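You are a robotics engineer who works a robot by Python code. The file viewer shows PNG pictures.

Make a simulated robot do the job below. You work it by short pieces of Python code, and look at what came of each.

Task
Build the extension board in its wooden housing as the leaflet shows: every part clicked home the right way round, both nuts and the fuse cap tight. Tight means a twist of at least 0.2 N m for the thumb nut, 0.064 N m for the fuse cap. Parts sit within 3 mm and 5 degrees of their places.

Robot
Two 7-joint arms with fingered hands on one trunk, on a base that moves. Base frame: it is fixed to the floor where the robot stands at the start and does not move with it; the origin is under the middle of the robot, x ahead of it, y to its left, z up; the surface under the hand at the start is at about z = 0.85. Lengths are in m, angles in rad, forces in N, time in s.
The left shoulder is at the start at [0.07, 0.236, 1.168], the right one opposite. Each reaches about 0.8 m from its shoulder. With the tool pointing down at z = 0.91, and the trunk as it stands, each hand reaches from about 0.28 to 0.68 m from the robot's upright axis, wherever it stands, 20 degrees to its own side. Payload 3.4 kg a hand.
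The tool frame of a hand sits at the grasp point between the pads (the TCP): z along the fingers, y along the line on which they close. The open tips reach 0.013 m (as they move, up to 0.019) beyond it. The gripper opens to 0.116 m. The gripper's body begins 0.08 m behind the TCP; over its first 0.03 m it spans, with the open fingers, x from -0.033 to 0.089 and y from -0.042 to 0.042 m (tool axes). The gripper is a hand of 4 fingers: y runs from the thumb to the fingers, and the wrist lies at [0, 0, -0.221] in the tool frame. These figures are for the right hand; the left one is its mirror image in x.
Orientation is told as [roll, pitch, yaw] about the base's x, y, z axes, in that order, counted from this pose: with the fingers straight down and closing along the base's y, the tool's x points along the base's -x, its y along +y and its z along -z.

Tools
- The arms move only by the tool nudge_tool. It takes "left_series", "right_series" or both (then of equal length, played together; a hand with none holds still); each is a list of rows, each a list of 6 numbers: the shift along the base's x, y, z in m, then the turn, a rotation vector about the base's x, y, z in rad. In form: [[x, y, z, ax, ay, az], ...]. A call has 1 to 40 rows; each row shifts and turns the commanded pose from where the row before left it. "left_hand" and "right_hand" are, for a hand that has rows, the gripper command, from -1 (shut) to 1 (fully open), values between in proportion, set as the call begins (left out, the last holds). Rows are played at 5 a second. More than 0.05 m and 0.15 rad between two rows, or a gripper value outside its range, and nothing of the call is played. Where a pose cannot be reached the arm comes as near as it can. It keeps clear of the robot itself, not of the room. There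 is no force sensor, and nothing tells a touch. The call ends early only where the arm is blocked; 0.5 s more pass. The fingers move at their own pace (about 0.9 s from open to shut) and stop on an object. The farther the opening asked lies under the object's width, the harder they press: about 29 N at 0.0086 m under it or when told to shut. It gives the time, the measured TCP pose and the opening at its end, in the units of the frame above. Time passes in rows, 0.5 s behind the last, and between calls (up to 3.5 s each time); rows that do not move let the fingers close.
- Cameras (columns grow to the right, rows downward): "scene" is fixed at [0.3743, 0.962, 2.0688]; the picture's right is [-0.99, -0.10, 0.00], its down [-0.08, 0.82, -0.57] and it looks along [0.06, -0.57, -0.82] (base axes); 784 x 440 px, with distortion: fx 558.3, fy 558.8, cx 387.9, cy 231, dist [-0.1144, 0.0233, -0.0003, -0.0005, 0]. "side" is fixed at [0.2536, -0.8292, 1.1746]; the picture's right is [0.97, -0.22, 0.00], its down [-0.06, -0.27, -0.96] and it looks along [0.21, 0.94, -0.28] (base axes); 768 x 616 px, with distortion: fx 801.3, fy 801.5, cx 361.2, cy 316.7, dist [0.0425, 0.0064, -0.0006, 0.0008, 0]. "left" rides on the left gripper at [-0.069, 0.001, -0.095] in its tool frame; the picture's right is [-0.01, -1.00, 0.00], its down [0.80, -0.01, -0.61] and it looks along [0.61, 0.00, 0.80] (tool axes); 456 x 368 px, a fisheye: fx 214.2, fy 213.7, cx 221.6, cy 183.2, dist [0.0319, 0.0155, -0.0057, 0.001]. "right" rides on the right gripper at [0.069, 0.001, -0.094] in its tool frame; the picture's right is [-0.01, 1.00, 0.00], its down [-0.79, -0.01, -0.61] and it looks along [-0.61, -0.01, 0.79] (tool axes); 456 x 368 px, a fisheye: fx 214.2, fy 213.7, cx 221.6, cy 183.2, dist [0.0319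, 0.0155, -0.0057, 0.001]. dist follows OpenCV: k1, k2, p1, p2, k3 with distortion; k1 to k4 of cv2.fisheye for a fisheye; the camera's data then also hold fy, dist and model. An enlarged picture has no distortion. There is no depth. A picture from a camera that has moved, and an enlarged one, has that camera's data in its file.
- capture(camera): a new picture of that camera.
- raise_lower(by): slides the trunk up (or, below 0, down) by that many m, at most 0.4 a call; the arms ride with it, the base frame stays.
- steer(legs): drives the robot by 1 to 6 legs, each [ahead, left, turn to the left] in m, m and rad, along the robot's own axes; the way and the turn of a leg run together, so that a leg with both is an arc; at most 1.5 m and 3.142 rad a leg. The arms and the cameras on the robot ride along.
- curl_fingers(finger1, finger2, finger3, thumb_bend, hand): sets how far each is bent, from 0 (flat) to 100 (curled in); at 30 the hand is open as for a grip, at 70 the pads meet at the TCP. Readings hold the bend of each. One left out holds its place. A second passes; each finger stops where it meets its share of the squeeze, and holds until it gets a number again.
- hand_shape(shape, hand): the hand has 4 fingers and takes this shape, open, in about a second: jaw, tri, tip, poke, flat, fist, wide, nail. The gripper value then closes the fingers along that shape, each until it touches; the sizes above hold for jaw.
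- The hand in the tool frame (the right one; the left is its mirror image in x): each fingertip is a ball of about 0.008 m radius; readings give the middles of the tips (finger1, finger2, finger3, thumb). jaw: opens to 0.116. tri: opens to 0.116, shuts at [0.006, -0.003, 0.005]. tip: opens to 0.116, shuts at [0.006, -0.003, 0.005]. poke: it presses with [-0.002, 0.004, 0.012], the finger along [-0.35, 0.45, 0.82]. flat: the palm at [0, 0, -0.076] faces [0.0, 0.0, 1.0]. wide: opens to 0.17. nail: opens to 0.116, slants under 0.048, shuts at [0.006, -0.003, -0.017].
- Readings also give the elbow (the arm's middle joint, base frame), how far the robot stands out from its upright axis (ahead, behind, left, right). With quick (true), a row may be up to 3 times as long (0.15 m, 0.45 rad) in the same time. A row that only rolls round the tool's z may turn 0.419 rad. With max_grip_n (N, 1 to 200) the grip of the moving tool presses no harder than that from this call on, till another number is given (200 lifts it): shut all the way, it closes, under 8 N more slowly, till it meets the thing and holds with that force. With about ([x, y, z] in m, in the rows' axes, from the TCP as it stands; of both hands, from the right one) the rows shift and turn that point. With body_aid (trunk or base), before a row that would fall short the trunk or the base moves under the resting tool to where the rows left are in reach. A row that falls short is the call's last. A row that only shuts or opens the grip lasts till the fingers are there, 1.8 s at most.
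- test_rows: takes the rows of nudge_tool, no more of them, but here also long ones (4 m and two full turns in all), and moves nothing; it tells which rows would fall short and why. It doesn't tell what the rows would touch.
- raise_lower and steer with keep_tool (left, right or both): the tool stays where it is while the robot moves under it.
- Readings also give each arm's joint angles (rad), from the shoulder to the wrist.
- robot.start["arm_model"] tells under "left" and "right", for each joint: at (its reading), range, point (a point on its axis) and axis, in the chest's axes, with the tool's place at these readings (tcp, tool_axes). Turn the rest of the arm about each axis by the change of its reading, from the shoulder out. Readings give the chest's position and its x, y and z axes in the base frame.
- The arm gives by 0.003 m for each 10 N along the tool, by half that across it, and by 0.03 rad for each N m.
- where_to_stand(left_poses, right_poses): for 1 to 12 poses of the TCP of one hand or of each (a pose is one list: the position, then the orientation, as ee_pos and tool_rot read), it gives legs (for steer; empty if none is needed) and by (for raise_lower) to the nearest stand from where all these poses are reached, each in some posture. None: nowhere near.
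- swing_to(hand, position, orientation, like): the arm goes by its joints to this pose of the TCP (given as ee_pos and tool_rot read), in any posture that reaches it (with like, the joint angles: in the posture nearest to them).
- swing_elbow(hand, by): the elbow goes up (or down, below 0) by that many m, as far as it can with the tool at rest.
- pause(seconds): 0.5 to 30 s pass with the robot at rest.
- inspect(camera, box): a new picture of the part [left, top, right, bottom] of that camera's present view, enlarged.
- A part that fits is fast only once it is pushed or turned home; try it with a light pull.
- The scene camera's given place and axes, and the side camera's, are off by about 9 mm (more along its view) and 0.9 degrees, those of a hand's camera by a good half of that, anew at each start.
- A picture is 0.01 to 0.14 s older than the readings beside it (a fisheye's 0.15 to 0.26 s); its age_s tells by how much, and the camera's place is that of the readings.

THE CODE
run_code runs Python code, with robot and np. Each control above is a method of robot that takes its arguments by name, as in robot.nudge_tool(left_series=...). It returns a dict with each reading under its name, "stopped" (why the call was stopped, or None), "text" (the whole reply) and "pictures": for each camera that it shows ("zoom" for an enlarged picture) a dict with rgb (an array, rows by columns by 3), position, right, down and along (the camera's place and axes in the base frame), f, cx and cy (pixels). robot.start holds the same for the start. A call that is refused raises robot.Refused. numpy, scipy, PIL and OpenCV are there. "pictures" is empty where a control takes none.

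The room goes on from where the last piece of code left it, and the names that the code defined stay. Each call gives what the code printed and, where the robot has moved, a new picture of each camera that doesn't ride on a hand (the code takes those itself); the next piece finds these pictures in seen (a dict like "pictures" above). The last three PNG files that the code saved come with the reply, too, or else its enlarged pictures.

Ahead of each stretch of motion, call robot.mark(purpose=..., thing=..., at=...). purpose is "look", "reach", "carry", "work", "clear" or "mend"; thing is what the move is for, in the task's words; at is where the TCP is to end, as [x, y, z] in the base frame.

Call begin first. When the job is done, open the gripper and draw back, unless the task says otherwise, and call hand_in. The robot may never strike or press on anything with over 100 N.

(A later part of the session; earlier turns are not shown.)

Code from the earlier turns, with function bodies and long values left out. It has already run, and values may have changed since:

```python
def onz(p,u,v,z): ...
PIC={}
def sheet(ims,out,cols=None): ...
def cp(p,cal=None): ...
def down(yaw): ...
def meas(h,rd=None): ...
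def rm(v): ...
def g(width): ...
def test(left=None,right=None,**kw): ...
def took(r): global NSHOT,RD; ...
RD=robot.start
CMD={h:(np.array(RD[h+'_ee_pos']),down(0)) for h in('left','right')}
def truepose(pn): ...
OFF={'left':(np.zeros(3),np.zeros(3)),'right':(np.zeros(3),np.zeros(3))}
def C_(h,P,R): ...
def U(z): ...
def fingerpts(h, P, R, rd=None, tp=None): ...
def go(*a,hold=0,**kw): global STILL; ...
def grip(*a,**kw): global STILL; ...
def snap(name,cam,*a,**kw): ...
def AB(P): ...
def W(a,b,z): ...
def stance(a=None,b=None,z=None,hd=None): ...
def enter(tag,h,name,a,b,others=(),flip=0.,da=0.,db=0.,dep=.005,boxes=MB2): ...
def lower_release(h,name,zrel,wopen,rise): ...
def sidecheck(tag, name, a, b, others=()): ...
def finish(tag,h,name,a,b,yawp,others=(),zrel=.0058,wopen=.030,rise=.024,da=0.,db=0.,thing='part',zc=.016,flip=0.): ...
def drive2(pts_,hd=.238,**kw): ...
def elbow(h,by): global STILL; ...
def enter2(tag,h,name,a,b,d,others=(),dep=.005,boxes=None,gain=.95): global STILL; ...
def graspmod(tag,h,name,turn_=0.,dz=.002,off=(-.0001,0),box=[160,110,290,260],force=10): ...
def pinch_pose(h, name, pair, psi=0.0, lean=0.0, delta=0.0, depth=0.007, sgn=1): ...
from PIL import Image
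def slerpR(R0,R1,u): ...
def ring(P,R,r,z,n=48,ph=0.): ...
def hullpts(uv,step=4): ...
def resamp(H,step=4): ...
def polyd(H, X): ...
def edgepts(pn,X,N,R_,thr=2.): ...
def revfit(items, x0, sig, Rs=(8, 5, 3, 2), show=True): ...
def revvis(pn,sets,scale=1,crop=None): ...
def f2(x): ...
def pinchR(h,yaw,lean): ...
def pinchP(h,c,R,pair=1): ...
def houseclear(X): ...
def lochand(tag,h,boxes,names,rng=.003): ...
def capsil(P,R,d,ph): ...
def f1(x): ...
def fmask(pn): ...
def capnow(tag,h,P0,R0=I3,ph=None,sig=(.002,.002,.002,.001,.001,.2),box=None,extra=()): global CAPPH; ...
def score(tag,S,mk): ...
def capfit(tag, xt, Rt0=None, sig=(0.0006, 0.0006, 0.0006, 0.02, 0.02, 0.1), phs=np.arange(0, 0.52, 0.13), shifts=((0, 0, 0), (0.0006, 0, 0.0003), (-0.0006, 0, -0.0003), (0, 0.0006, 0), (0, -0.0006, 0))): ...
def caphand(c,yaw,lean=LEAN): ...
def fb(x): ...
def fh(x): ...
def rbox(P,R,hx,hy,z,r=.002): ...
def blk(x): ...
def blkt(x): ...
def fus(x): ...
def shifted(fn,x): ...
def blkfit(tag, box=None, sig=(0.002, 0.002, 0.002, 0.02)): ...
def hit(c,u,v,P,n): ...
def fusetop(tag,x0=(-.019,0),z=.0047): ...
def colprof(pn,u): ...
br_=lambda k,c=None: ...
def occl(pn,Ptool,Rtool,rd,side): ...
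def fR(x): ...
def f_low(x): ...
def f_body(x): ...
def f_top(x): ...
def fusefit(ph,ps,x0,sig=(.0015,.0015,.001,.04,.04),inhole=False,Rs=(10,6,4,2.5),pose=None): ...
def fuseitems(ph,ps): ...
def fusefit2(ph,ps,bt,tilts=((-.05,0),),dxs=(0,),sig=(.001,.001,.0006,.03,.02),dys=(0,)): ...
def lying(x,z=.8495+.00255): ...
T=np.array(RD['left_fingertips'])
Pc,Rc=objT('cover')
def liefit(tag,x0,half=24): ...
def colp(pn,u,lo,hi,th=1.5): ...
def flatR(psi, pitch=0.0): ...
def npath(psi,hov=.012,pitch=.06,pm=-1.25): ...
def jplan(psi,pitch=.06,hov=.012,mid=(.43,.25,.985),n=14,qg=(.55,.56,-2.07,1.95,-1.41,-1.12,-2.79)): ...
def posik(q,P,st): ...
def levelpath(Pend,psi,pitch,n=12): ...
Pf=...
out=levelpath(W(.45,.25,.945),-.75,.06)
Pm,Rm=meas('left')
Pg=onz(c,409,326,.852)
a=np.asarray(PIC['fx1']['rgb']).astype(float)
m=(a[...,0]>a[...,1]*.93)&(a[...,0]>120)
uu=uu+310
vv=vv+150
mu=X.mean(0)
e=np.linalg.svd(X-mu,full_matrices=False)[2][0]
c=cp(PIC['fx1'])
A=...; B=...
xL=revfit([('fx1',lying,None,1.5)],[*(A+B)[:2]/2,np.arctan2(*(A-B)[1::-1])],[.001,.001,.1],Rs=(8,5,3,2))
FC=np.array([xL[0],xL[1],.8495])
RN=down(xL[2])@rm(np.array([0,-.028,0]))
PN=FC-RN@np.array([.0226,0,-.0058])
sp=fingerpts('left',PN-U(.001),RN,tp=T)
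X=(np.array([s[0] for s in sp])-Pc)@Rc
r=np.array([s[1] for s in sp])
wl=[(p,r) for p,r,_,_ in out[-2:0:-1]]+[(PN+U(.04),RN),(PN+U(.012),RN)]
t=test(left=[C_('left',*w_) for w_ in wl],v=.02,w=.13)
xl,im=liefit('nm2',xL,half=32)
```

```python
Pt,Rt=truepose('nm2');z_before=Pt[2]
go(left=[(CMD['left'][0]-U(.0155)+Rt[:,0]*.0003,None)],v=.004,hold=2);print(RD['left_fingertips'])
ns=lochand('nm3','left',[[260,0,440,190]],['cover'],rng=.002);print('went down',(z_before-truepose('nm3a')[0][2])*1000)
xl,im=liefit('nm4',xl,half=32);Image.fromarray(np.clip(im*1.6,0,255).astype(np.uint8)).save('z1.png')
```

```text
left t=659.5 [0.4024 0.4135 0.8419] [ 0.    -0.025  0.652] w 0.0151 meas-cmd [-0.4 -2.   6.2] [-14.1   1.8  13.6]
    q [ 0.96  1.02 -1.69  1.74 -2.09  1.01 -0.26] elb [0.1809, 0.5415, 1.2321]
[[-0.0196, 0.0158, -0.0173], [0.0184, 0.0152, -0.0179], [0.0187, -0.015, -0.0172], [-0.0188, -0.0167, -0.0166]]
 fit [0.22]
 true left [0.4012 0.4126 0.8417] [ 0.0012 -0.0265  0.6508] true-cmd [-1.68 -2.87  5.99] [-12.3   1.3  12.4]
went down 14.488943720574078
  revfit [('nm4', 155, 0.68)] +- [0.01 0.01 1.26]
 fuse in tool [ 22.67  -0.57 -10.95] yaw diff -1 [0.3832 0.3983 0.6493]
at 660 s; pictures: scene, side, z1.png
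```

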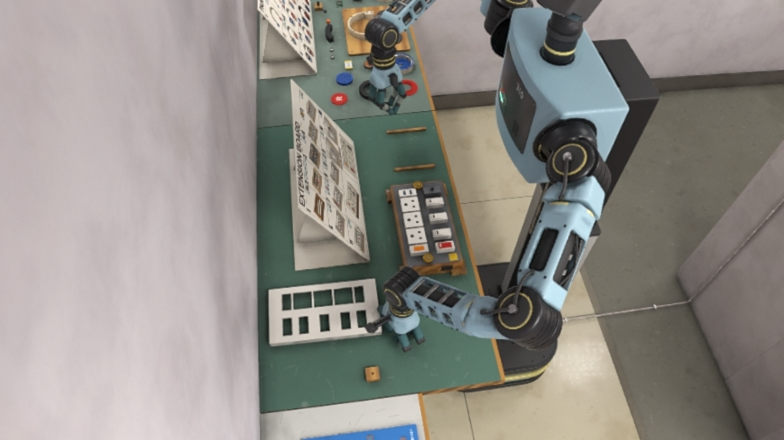

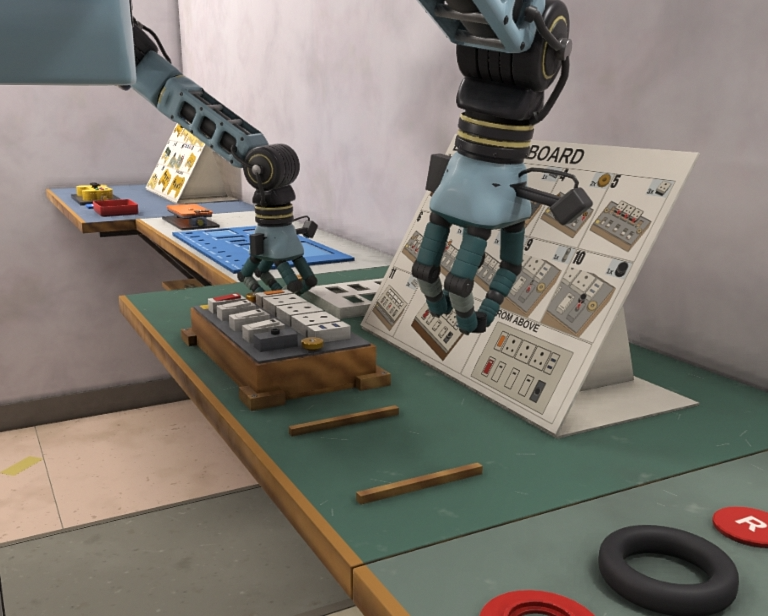

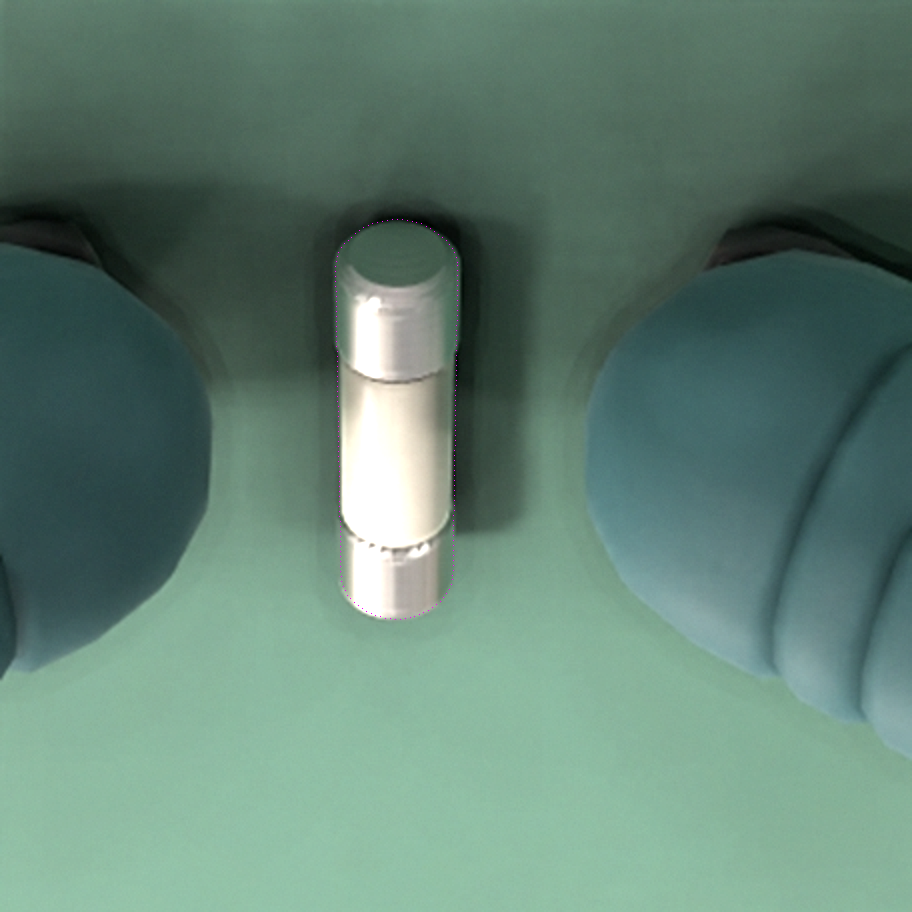

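```python
go(left=[(CMD['left'][0]-U(.001),None)],v=.002,hold=0)
grip('left',-1,force=8,rows=4);print(RD['left_fingertips'])
snap('nm5','left',box=[190,180,255,245])
r=robot.pause(seconds=2);took(r);print(RD['left_fingertips']);snap('nm6','left',box=[190,180,255,245])
ns=lochand('nm7','left',[[260,0,440,190]],['cover'],rng=.002)
for k in('nm5','nm6'): print(colp(k,211,140,250))
sheet([np.asarray(Image.fromarray(br_(k)[130:270,140:280]).resize((520,520),Image.BICUBIC)) for k in('nl10','nm5','nm6')],'z1.png')
```

```text
left t=660.3 [0.4026 0.4132 0.8422] [ 0.    -0.023  0.652] w 0.0147 meas-cmd [-0.2 -2.3  7.5] [-15.3   3.4  13.7]
    q [ 0.96  1.02 -1.68  1.74 -2.08  1.01 -0.26] elb [0.1804, 0.5426, 1.2343]
  left t=661.7 [0.403  0.4131 0.8404] [ 0.001 -0.025  0.652] w 0.0001 meas-cmd [ 0.2 -2.4  5.7] [-13.3   2.4  13.7]
[[-0.0188, 0.0064, -0.018], [0.0195, 0.0071, -0.0195], [0.0192, -0.0054, -0.0192], [-0.0185, -0.0064, -0.0176]]
[[-0.0188, 0.0064, -0.018], [0.0195, 0.0071, -0.0195], [0.0192, -0.0054, -0.0192], [-0.0185, -0.0064, -0.0176]]
 fit [0.22]
 true left [0.4017 0.4126 0.8406] [ 0.0008 -0.0261  0.6511] true-cmd [-1.17 -2.95  5.84] [-12.8   1.4  12.8]
[(176.8, -2), (190.1, -2), (193.6, -2), (198.1, 10), (221.9, 2), (229.8, 6), (233.9, -6), (241.1, -9), (246.1, 4)]
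[(174.1, -2), (185.2, -3), (190.0, -2), (197.8, 10), (221.6, 2), (229.4, 6), (233.5, -6), (240.9, -9), (246.6, 4)]
at 664 s; pictures: scene, side, z1.png
```

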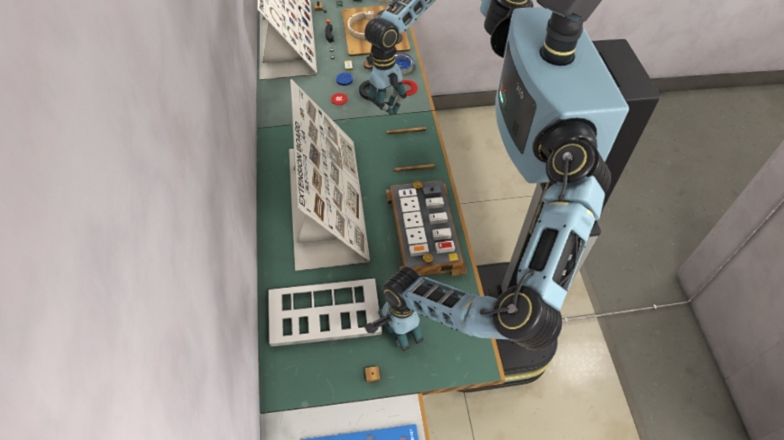

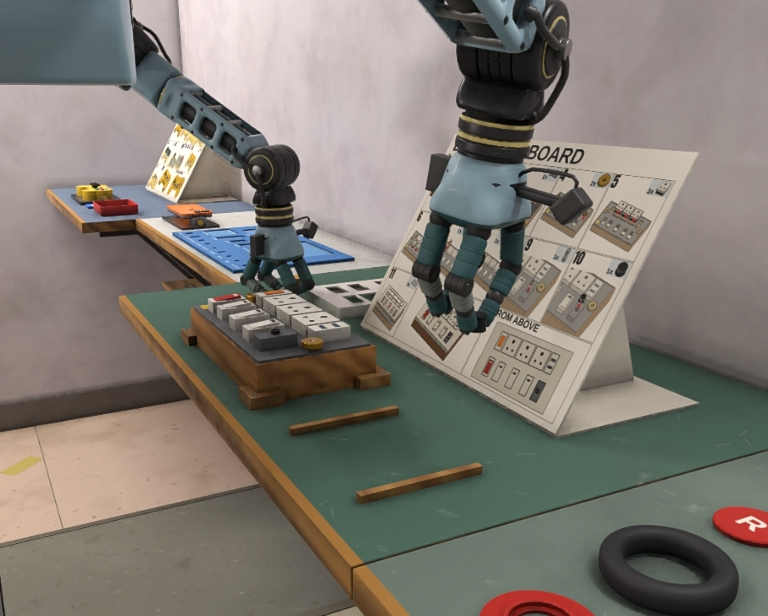

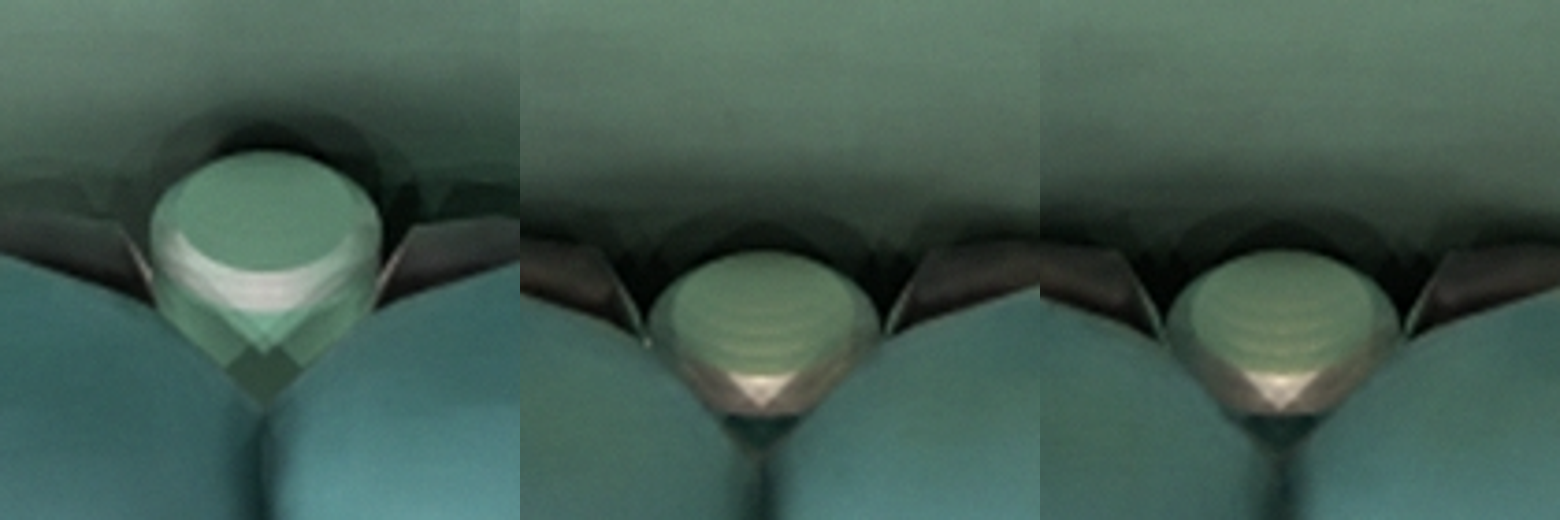

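```python
go(left=[(CMD['left'][0]+U(.003),None)],v=.0008,hold=0)
go(left=[(CMD['left'][0]+U(.005),None)],v=.003,hold=2);print(RD['left_fingertips'])
snap('nm8','left',box=[190,180,255,245])
r=robot.pause(seconds=4);took(r);print(RD['left_fingertips']);snap('nm9','left',box=[190,180,255,245])
for k in('nm8','nm9'): print(colp(k,207,140,260))
sheet([np.asarray(Image.fromarray(br_(k)[130:270,140:280]).resize((520,520),Image.BICUBIC)) for k in('nl12','nm8','nm9')],'z1.png')
```

```text
left t=665.4 [0.4015 0.414  0.841 ] [ 0.002 -0.026  0.651] w 0.0001 meas-cmd [-1.3 -1.5  3.3] [-11.9   2.2  12.7]
    q [ 0.96  1.02 -1.68  1.74 -2.09  1.02 -0.26] elb [0.18, 0.5424, 1.2347]
  left t=666.5 [0.4017 0.4135 0.8479] [ 0.002 -0.026  0.651] w 0.0001 meas-cmd [-1.1 -2.   5.2] [-11.9   2.2  12.7]
    q [ 0.96  1.03 -1.68  1.76 -2.09  1.03 -0.26] elb [0.1764, 0.5422, 1.237]
[[-0.0192, 0.0062, -0.0179], [0.0178, 0.0055, -0.0185], [0.0189, -0.0058, -0.0177], [-0.0185, -0.0064, -0.0176]]
[[-0.0192, 0.0062, -0.0179], [0.0178, 0.0055, -0.0185], [0.0189, -0.0058, -0.0177], [-0.0185, -0.0064, -0.0176]]
[(172.1, -2), (180.9, 13), (214.1, 12), (224.8, -17), (237.9, 2)]
[(172.1, -2), (180.9, 12), (214.1, 11), (224.9, -16), (238.0, 2)]
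at 671 s; pictures: scene, side, z1.png
```

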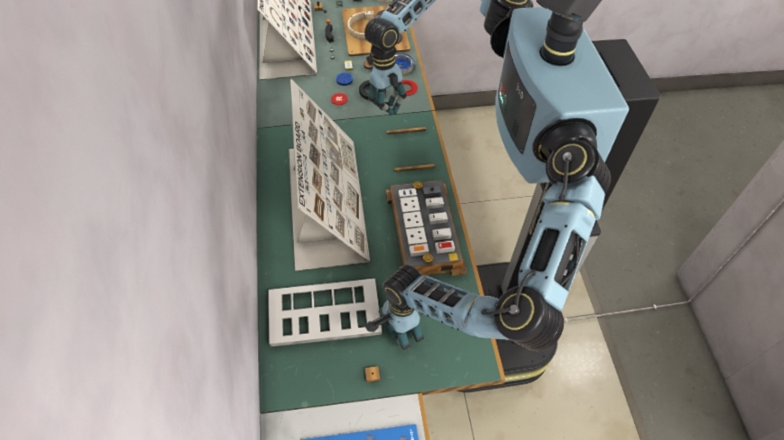

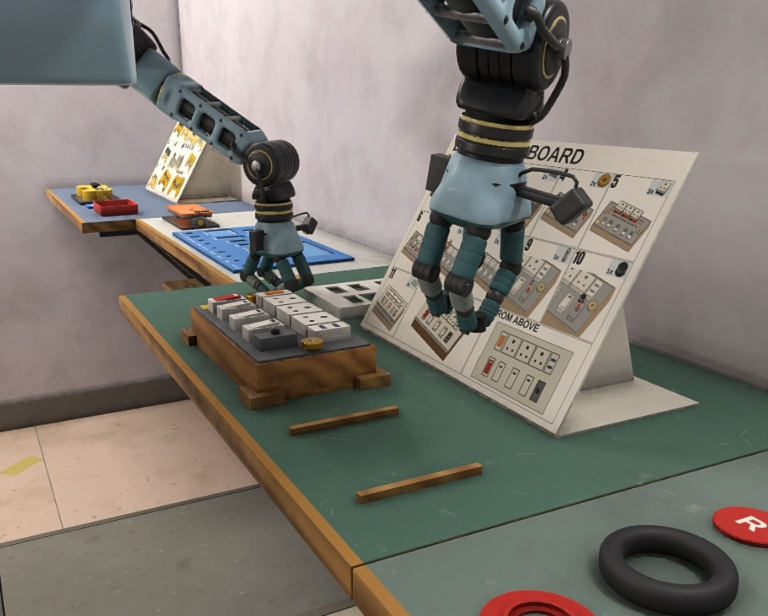

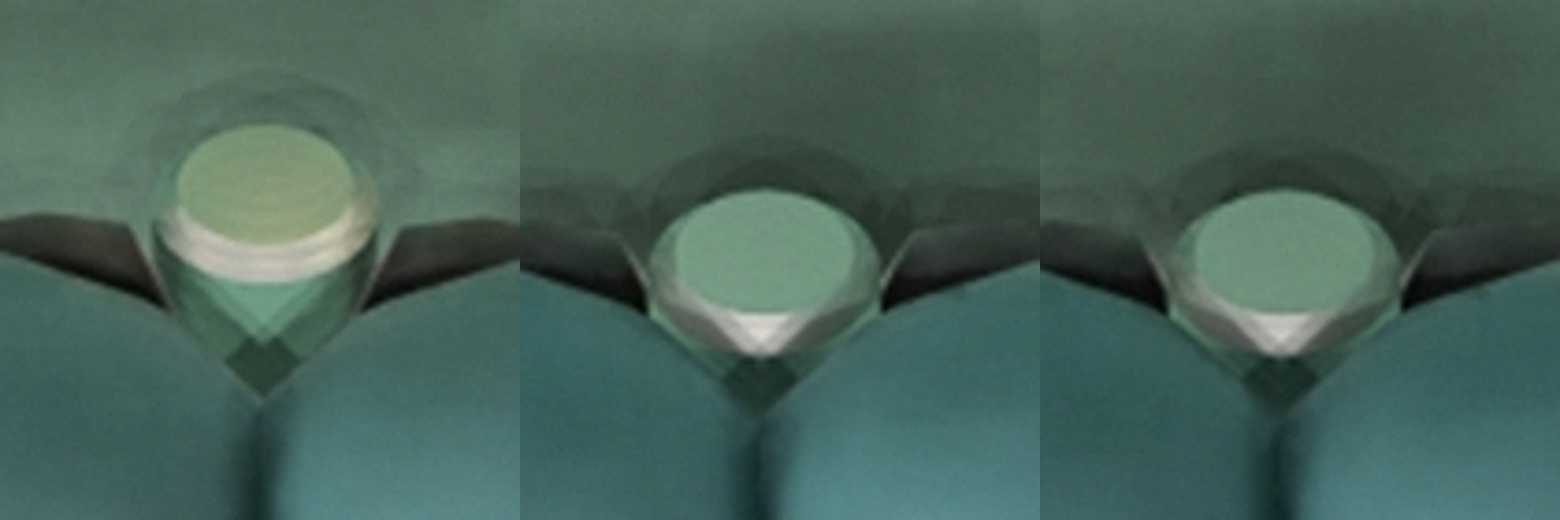

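```python
go(left=[(CMD['left'][0]-U(.0076),None)],v=.003,hold=0)
grip('left',-1,force=14,rows=4);r=robot.pause(seconds=2.5);took(r);print(RD['left_fingertips']);snap('nm10','left',box=[190,180,255,245])
ns=lochand('nm11','left',[[260,0,440,190]],['cover'],rng=.002);print(colp('nm10',207,140,260))
sheet([np.asarray(Image.fromarray(br_(k)[130:270,140:280]).resize((520,520),Image.BICUBIC)) for k in('nm6','nm9','nm10')],'z1.png')
```

```text
left t=671.6 [0.4014 0.4135 0.8415] [ 0.002 -0.026  0.651] w 0.0001 meas-cmd [-1.4 -2.   6.4] [-11.9   2.2  12.7]
    q [ 0.95  1.02 -1.68  1.74 -2.09  1.01 -0.26] elb [0.1786, 0.5415, 1.2333]
  left t=672.5 [0.4015 0.4134 0.8411] [ 0.    -0.024  0.652] w 0.0001 meas-cmd [-1.3 -2.1  6. ] [-14.7   2.6  13.7]
[[-0.0189, 0.0053, -0.019], [0.0192, 0.006, -0.0185], [0.0186, -0.0057, -0.0195], [-0.0183, -0.0056, -0.0191]]
 fit [0.22]
 true left [0.4012 0.4129 0.8416] [ 0.001  -0.0258  0.651 ] true-cmd [-1.67 -2.65  6.45] [-12.9   1.8  12.7]
[(172.5, -2), (178.8, -4), (187.5, 10), (220.1, 10), (230.7, -12), (240.5, 3)]
at 675 s; pictures: scene, side, z1.png
```

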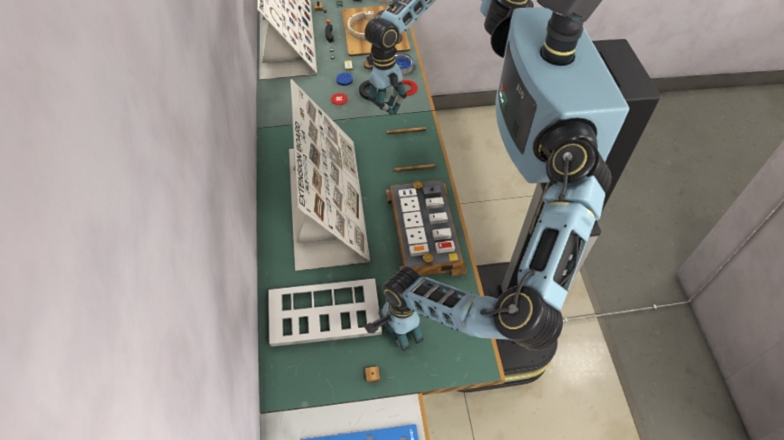

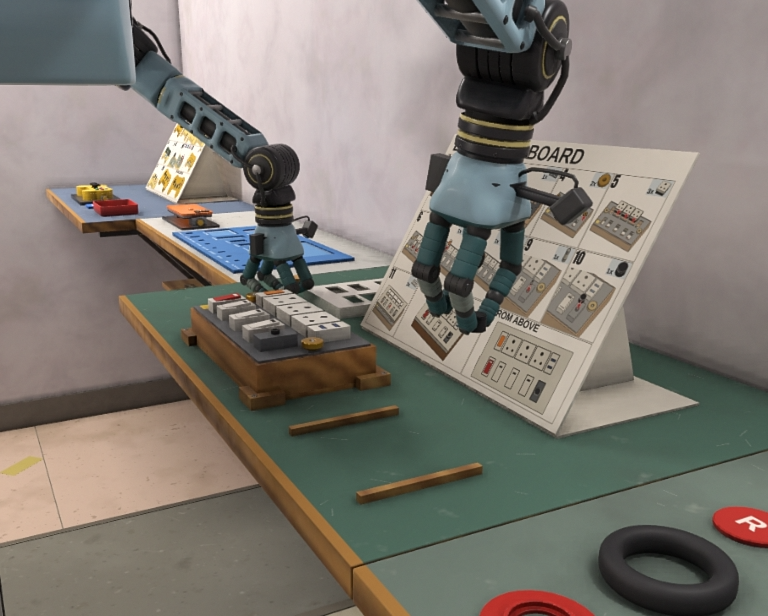

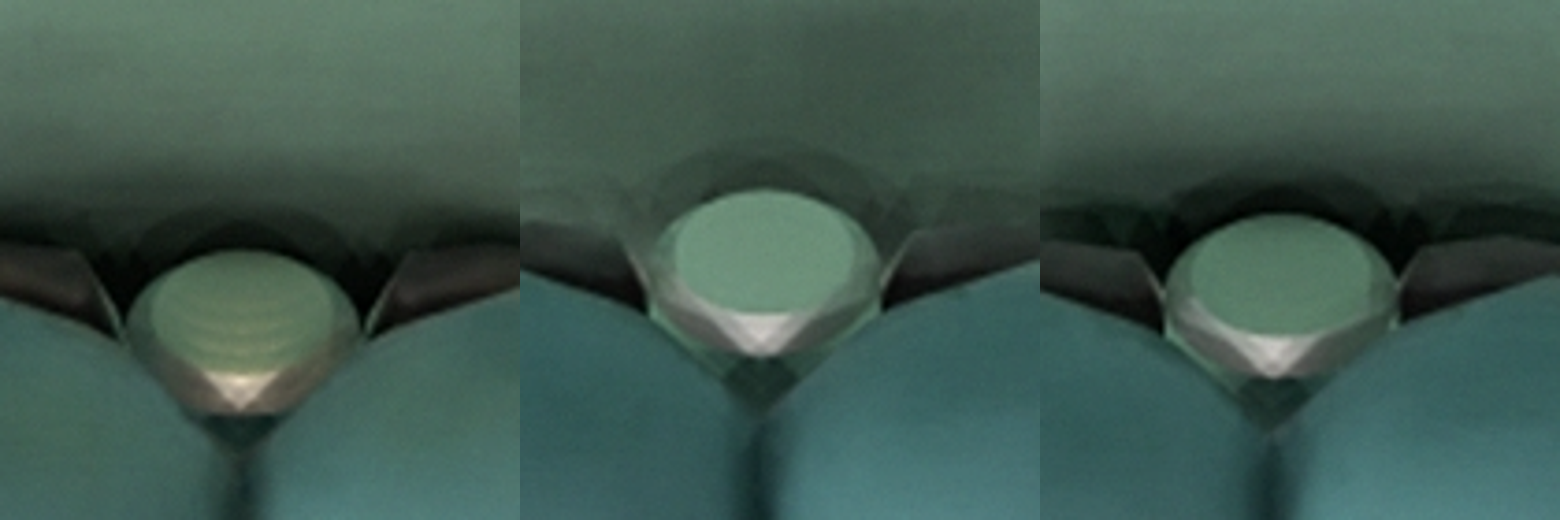

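```python
go(left=[(CMD['left'][0]-U(.003),None)],v=.001,hold=3);print(RD['left_fingertips']);snap('nm12','left',box=[190,180,255,245])
ns=lochand('nm13','left',[[260,0,440,190]],['cover'],rng=.002);print(colp('nm12',207,140,260))
sheet([np.asarray(Image.fromarray(br_(k)[130:270,140:280]).resize((520,520),Image.BICUBIC)) for k in('nm6','nm10','nm12')],'z1.png')
```

```text
left t=676.7 [0.4027 0.4144 0.8404] [ 0.    -0.022  0.652] w 0.0001 meas-cmd [-0.1 -1.1  8.3] [-15.9   4.2  13.7]
    q [ 0.95  1.01 -1.68  1.73 -2.08  1.01 -0.27] elb [0.1781, 0.5401, 1.233]
[[-0.0189, 0.0053, -0.019], [0.0198, 0.0069, -0.0203], [0.0185, -0.0052, -0.0185], [-0.0183, -0.0056, -0.0191]]
 fit [0.2]
 true left [0.4014 0.4126 0.8406] [ 0.0008 -0.0237  0.6513] true-cmd [-1.45 -2.9   8.5 ] [-14.3   3.3  12.9]
[(174.9, -2), (184.9, -3), (195.9, 11), (227.9, 5), (232.1, -5), (239.2, -7), (243.5, 3)]
at 677 s; pictures: scene, side, z1.png
```

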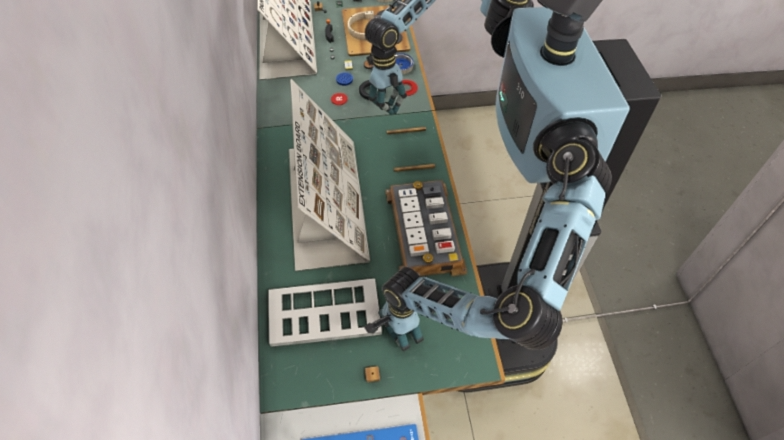

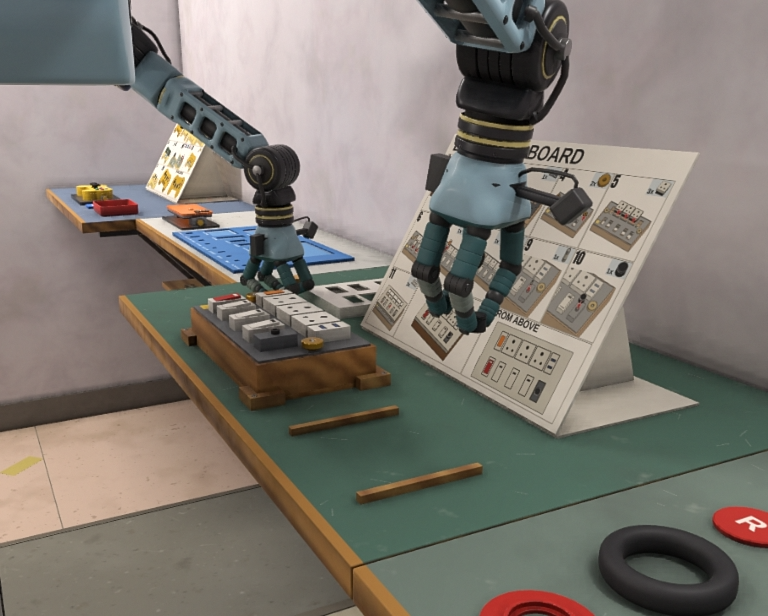

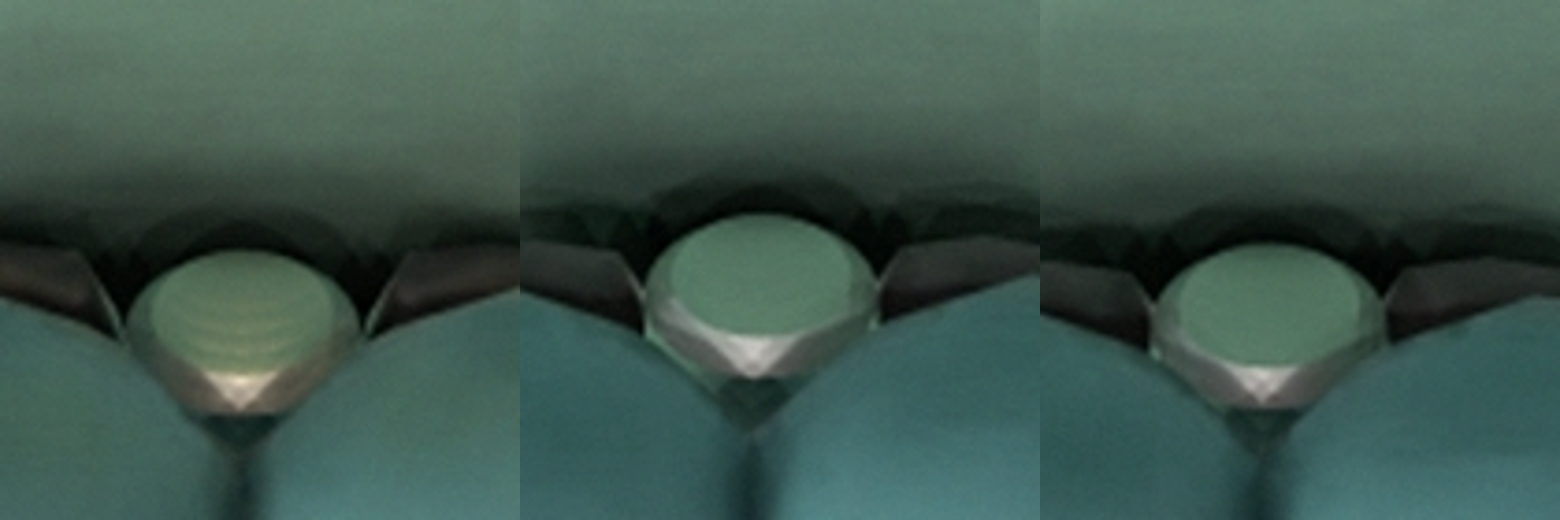

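```python
go(left=[(CMD['left'][0]-U(.0025),None)],v=.001,hold=3);print(RD['left_fingertips']);snap('nm14','left',box=[190,180,255,245]);print(colp('nm14',207,140,260))
go(left=[(CMD['left'][0]+U(.007),None)],v=.0012,hold=0)
go(left=[(CMD['left'][0]+U(.006),None)],v=.003,hold=2);print(RD['left_fingertips'])
snap('nm15','left',box=[190,180,255,245]);print(colp('nm15',207,140,260))
sheet([np.asarray(Image.fromarray(br_(k)[130:270,140:280]).resize((520,520),Image.BICUBIC)) for k in('nm9','nm14','nm15')],'z1.png')
```

```text
left t=678.2 [0.4025 0.4135 0.84  ] [ 0.    -0.022  0.65 ] w 0.0001 meas-cmd [-0.3 -2.  10.4] [-15.9   4.2  11.7]
    q [ 0.95  1.01 -1.68  1.72 -2.08  1.01 -0.27] elb [0.1781, 0.5401, 1.233]
[[-0.0189, 0.0053, -0.019], [0.0198, 0.0069, -0.0203], [0.0191, -0.0053, -0.0192], [-0.0183, -0.0056, -0.0191]]
[(182.1, -2), (189.3, -3), (196.3, -2), (203.3, 10), (235.7, 3), (239.3, -5), (246.7, -6), (251.8, 4)]
  left t=679.9 [0.4017 0.4139 0.8404] [ 0.    -0.025  0.65 ] w 0.0001 meas-cmd [-1.1 -1.6  3.8] [-14.1   1.8  11.6]
    q [ 0.95  1.02 -1.68  1.74 -2.09  1.02 -0.26] elb [0.1803, 0.5408, 1.2332]
  left t=681.0 [0.4019 0.4146 0.8466] [ 0.    -0.025  0.65 ] w 0.0001 meas-cmd [-0.9 -0.9  4. ] [-14.1   1.8  11.6]
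    q [ 0.96  1.03 -1.68  1.76 -2.09  1.03 -0.26] elb [0.1765, 0.5421, 1.2369]
[[-0.0189, 0.0053, -0.019], [0.0192, 0.0061, -0.0191], [0.0188, -0.006, -0.0192], [-0.0183, -0.0056, -0.0191]]
[(177.2, -2), (186.5, 11), (220.8, 4), (226.5, -6), (232.0, -5), (238.2, 3)]
at 681 s; pictures: scene, side, z1.png
```

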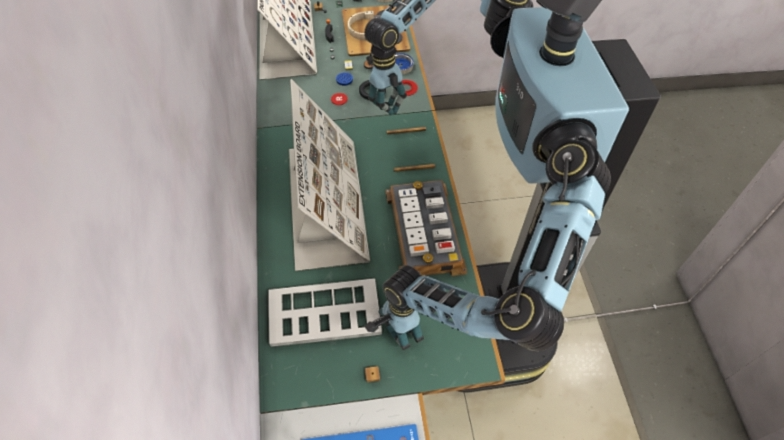

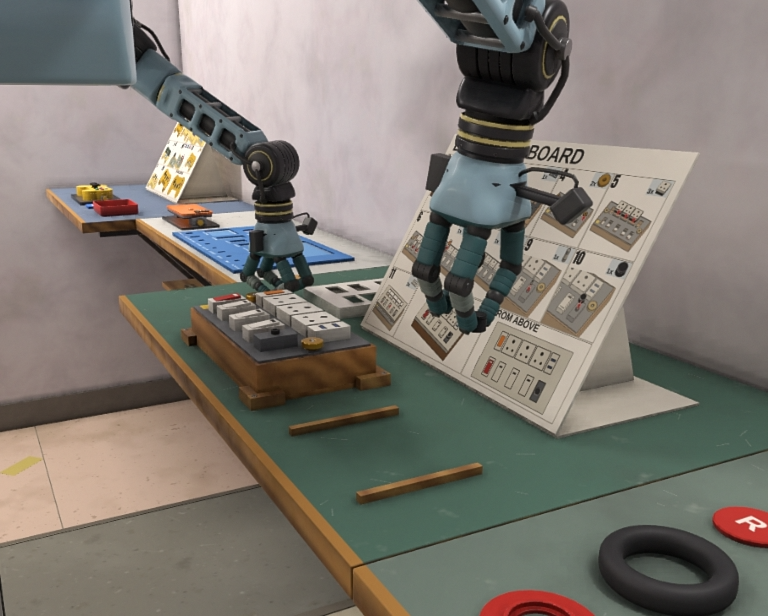

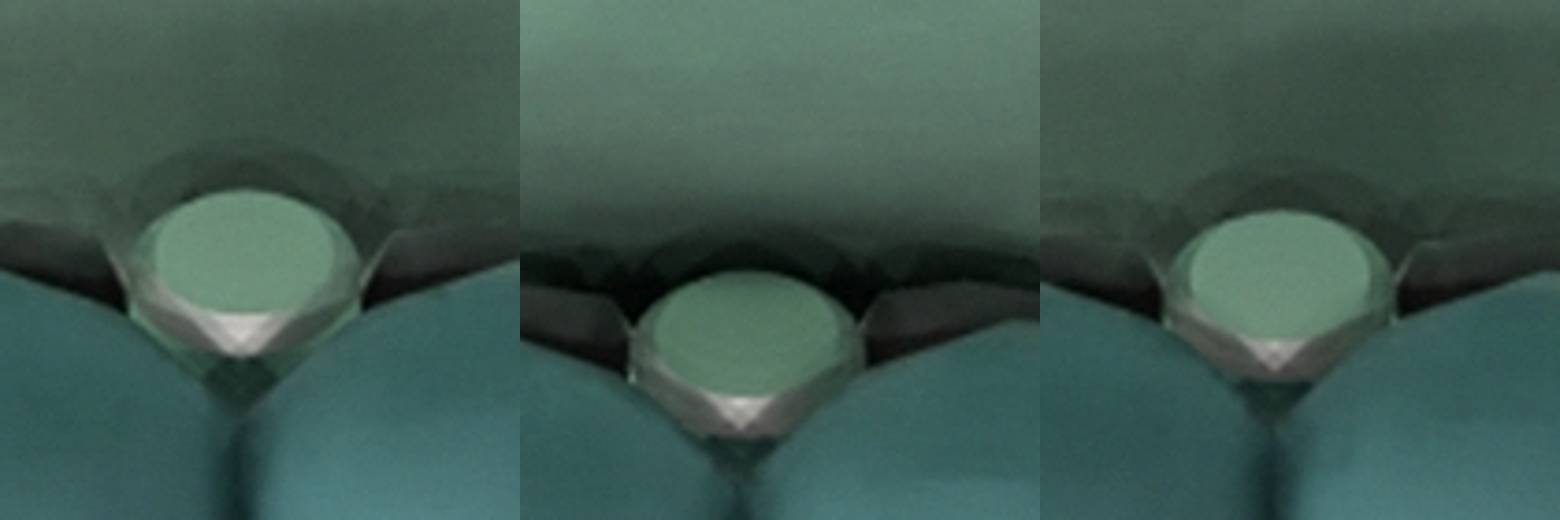

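```python
P0=CMD['left'][0]+OFF['left'][0]-U(.0035);R0=rm(OFF['left'][1])@CMD['left'][1];OFF['left']=(np.array([-.0016,-.0029,.005]),np.array([-.013,.002,.0127]));P0=CMD['left'][0]+OFF['left'][0];R0=rm(OFF['left'][1])@CMD['left'][1]
q0=np.array(RD['left_joint angles']);st=stance()
out=levelpath(W(.45,.25,.945),-.75,.06);wl=[(p,r) for p,r,_,_ in out];print([np.round(o[2][5],2) for o in out])
t=test(left=[C_('left',*w_) for w_ in wl],v=.014,w=.09);assert 'every row is in reach' in t
robot.mark(purpose="mend",thing="fuse",at=[float(v) for v in Pf-U(.017)])
go(left=[C_('left',*w_) for w_ in wl[:4]],v=.012,w=.09,hold=2)
snap('nm16','left',box=[190,180,255,245]);print(colp('nm16',207,140,260),RD['left_fingertips'])
sheet([np.asarray(Image.fromarray(br_(k)[130:270,140:280]).resize((520,520),Image.BICUBIC)) for k in('nm15','nm16')],'z1.png')
```

```text
end [ 0.63  1.24 -1.95  1.74 -2.06 -1.05 -1.81] 2.7243363569780474e-06
[np.float64(1.11), np.float64(0.93), np.float64(0.75), np.float64(0.57), np.float64(0.39), np.float64(0.21), np.float64(0.03), np.float64(-0.15), np.float64(-0.33), np.float64(-0.51), np.float64(-0.69), np.float64(-0.87), np.float64(-1.05)]
27 rows: every row is in reach
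left fingertips at the last pose, as now bent (base frame): [[0.366, 0.364, 0.964], [0.364, 0.366, 0.926], [0.358, 0.356, 0.926], [0.361, 0.355, 0.964]]
  left t=684.0 [0.3952 0.399  0.902 ] [-0.351 -0.227  0.386] w 0.0001 meas-cmd [-1.9 -0.6  5. ] [-11.8   7.    7.4]
    q [ 0.91  1.36 -1.65  2.03 -2.04  0.59 -0.66] elb [0.1026, 0.5692, 1.2797]
[(186.8, 2), (220.5, -11), (227.1, -5), (230.7, -7), (239.6, 4)] [[-0.0189, 0.0053, -0.019], [0.0192, 0.0061, -0.0191], [0.0189, -0.0058, -0.0179], [-0.0183, -0.0056, -0.0191]]
at 684 s; pictures: scene, side, z1.png
```

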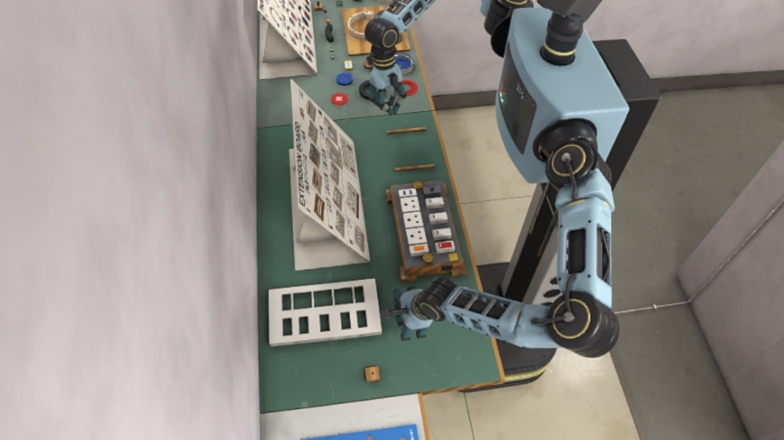

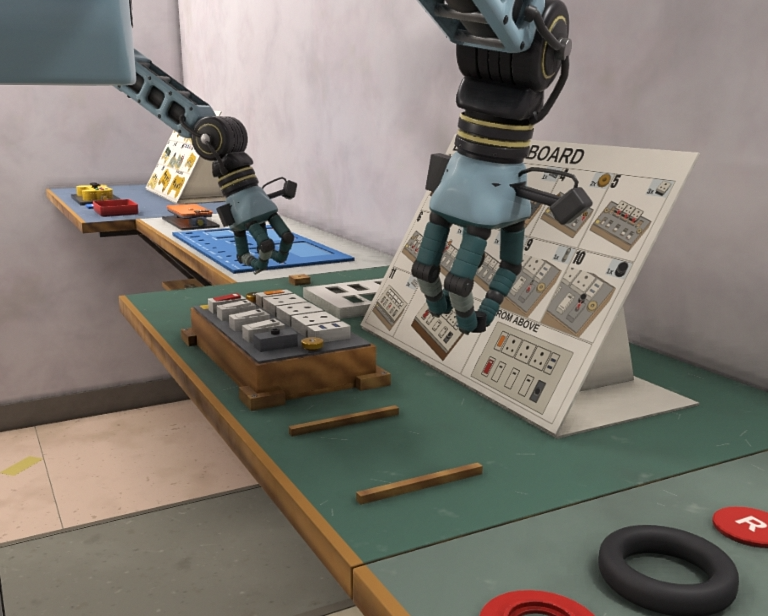

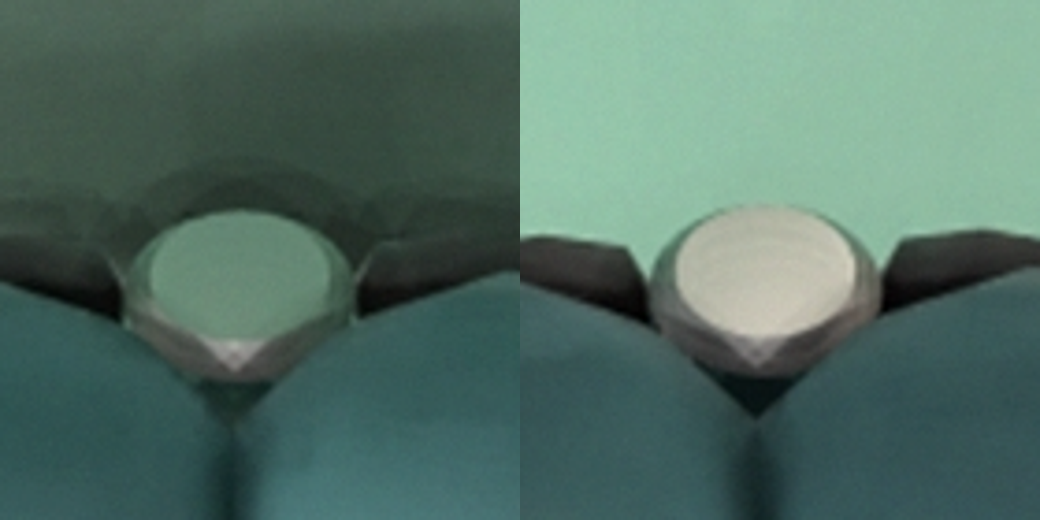

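```python
go(left=[C_('left',*w_) for w_ in wl[4:]],v=.012,w=.09,hold=3)
snap('nm17','left',box=[190,180,255,245]);print(colp('nm17',207,140,260),RD['left_fingertips'])
Pm,Rm=meas('left');snap('nm18','side',Pm+Rm@np.array([.022,0,-.01]),14);snap('nm19','scene',Pm+Rm@np.array([.022,0,-.01]),9)
sheet([np.asarray(Image.fromarray(br_('nm17')[130:270,140:280]).resize((520,520),Image.BICUBIC)),br_('nm18')],'z1.png');Image.fromarray(br_('nm19')).save('z2.png')
```

```text
left t=688.2 [0.3792 0.3513 0.9449] [-0.048 -1.497 -0.482] w 0.0001 meas-cmd [-0.8 -0.6  4.9] [-9.1 15.7 -5.1]
    q [ 0.77  1.22 -2.1   1.73 -2.04 -1.07 -1.81] elb [0.1115, 0.558, 1.2385]
[(184.8, 14), (208.3, 6), (215.0, -14), (226.1, -8), (233.8, 6)] [[-0.0189, 0.0053, -0.019], [0.019, 0.0055, -0.0183], [0.0189, -0.0049, -0.019], [-0.0183, -0.0056, -0.0191]]
at 688 s; pictures: scene, side, z1.png, z2.png
```

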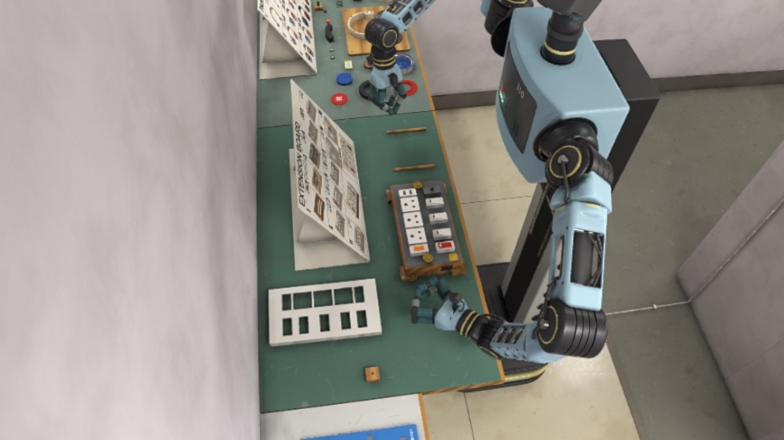

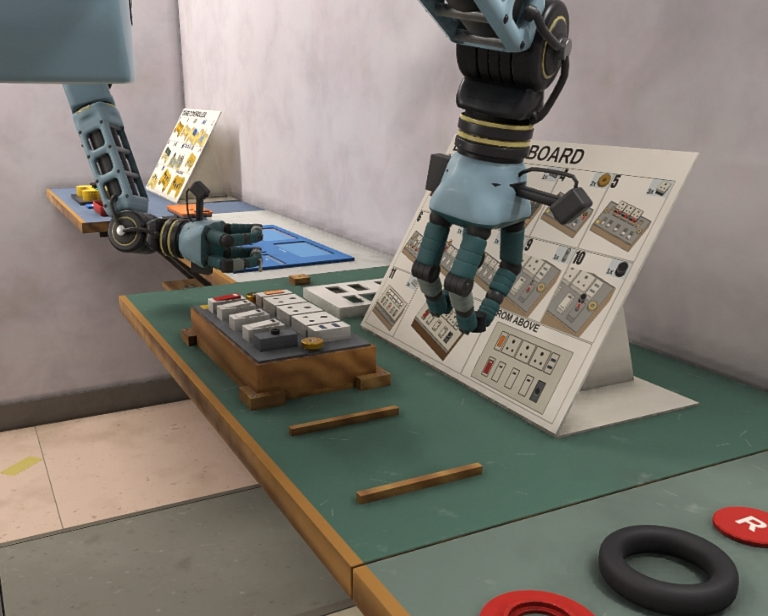

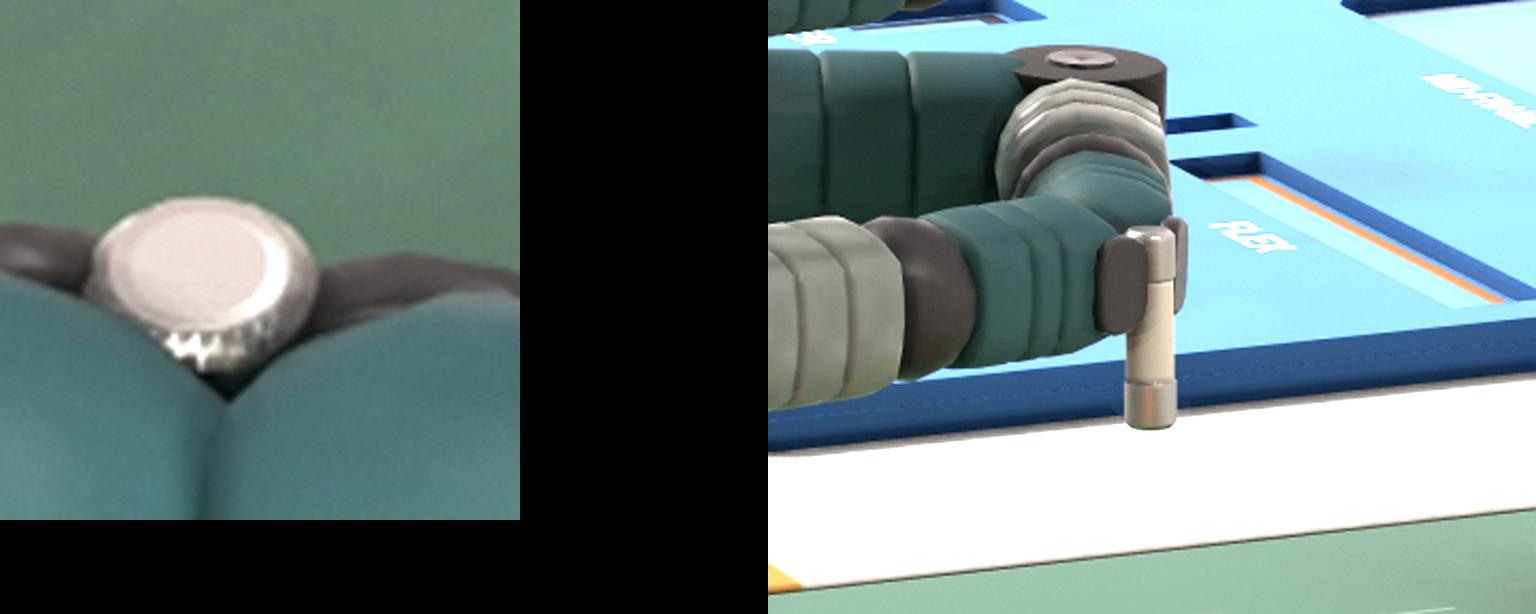

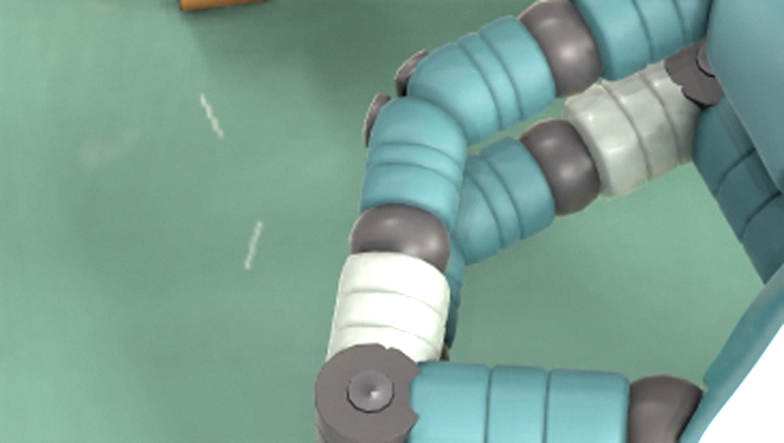

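```python
snap('nm20','left',box=[200,190,240,230]);r=robot.pause(seconds=2);took(r);snap('nm21','left',box=[200,190,240,230]);print(RD['left_fingertips'])
def shiftof(a,b,box):
    import cv2
    A=np.asarray(PIC[a]['rgb']).astype(np.float32).mean(2)[box[1]:box[3],box[0]:box[2]];B=np.asarray(PIC[b]['rgb']).astype(np.float32).mean(2)[box[1]:box[3],box[0]:box[2]]
    w=np.eye(2,3,dtype=np.float32);cv2.findTransformECC(A,B,w,cv2.MOTION_TRANSLATION,(3,100,1e-5),None,3);return w[:,2]
print(shiftof('nm20','nm21',(140,160,280,290)))
sheet([br_('nm20'),br_('nm21')],'z1.png')
```

```text
[[-0.0189, 0.0053, -0.019], [0.019, 0.0055, -0.0183], [0.0189, -0.0049, -0.019], [-0.0183, -0.0056, -0.0191]]
[-0.0092 -0.0227]
at 690 s; pictures: scene, side, z1.png
```

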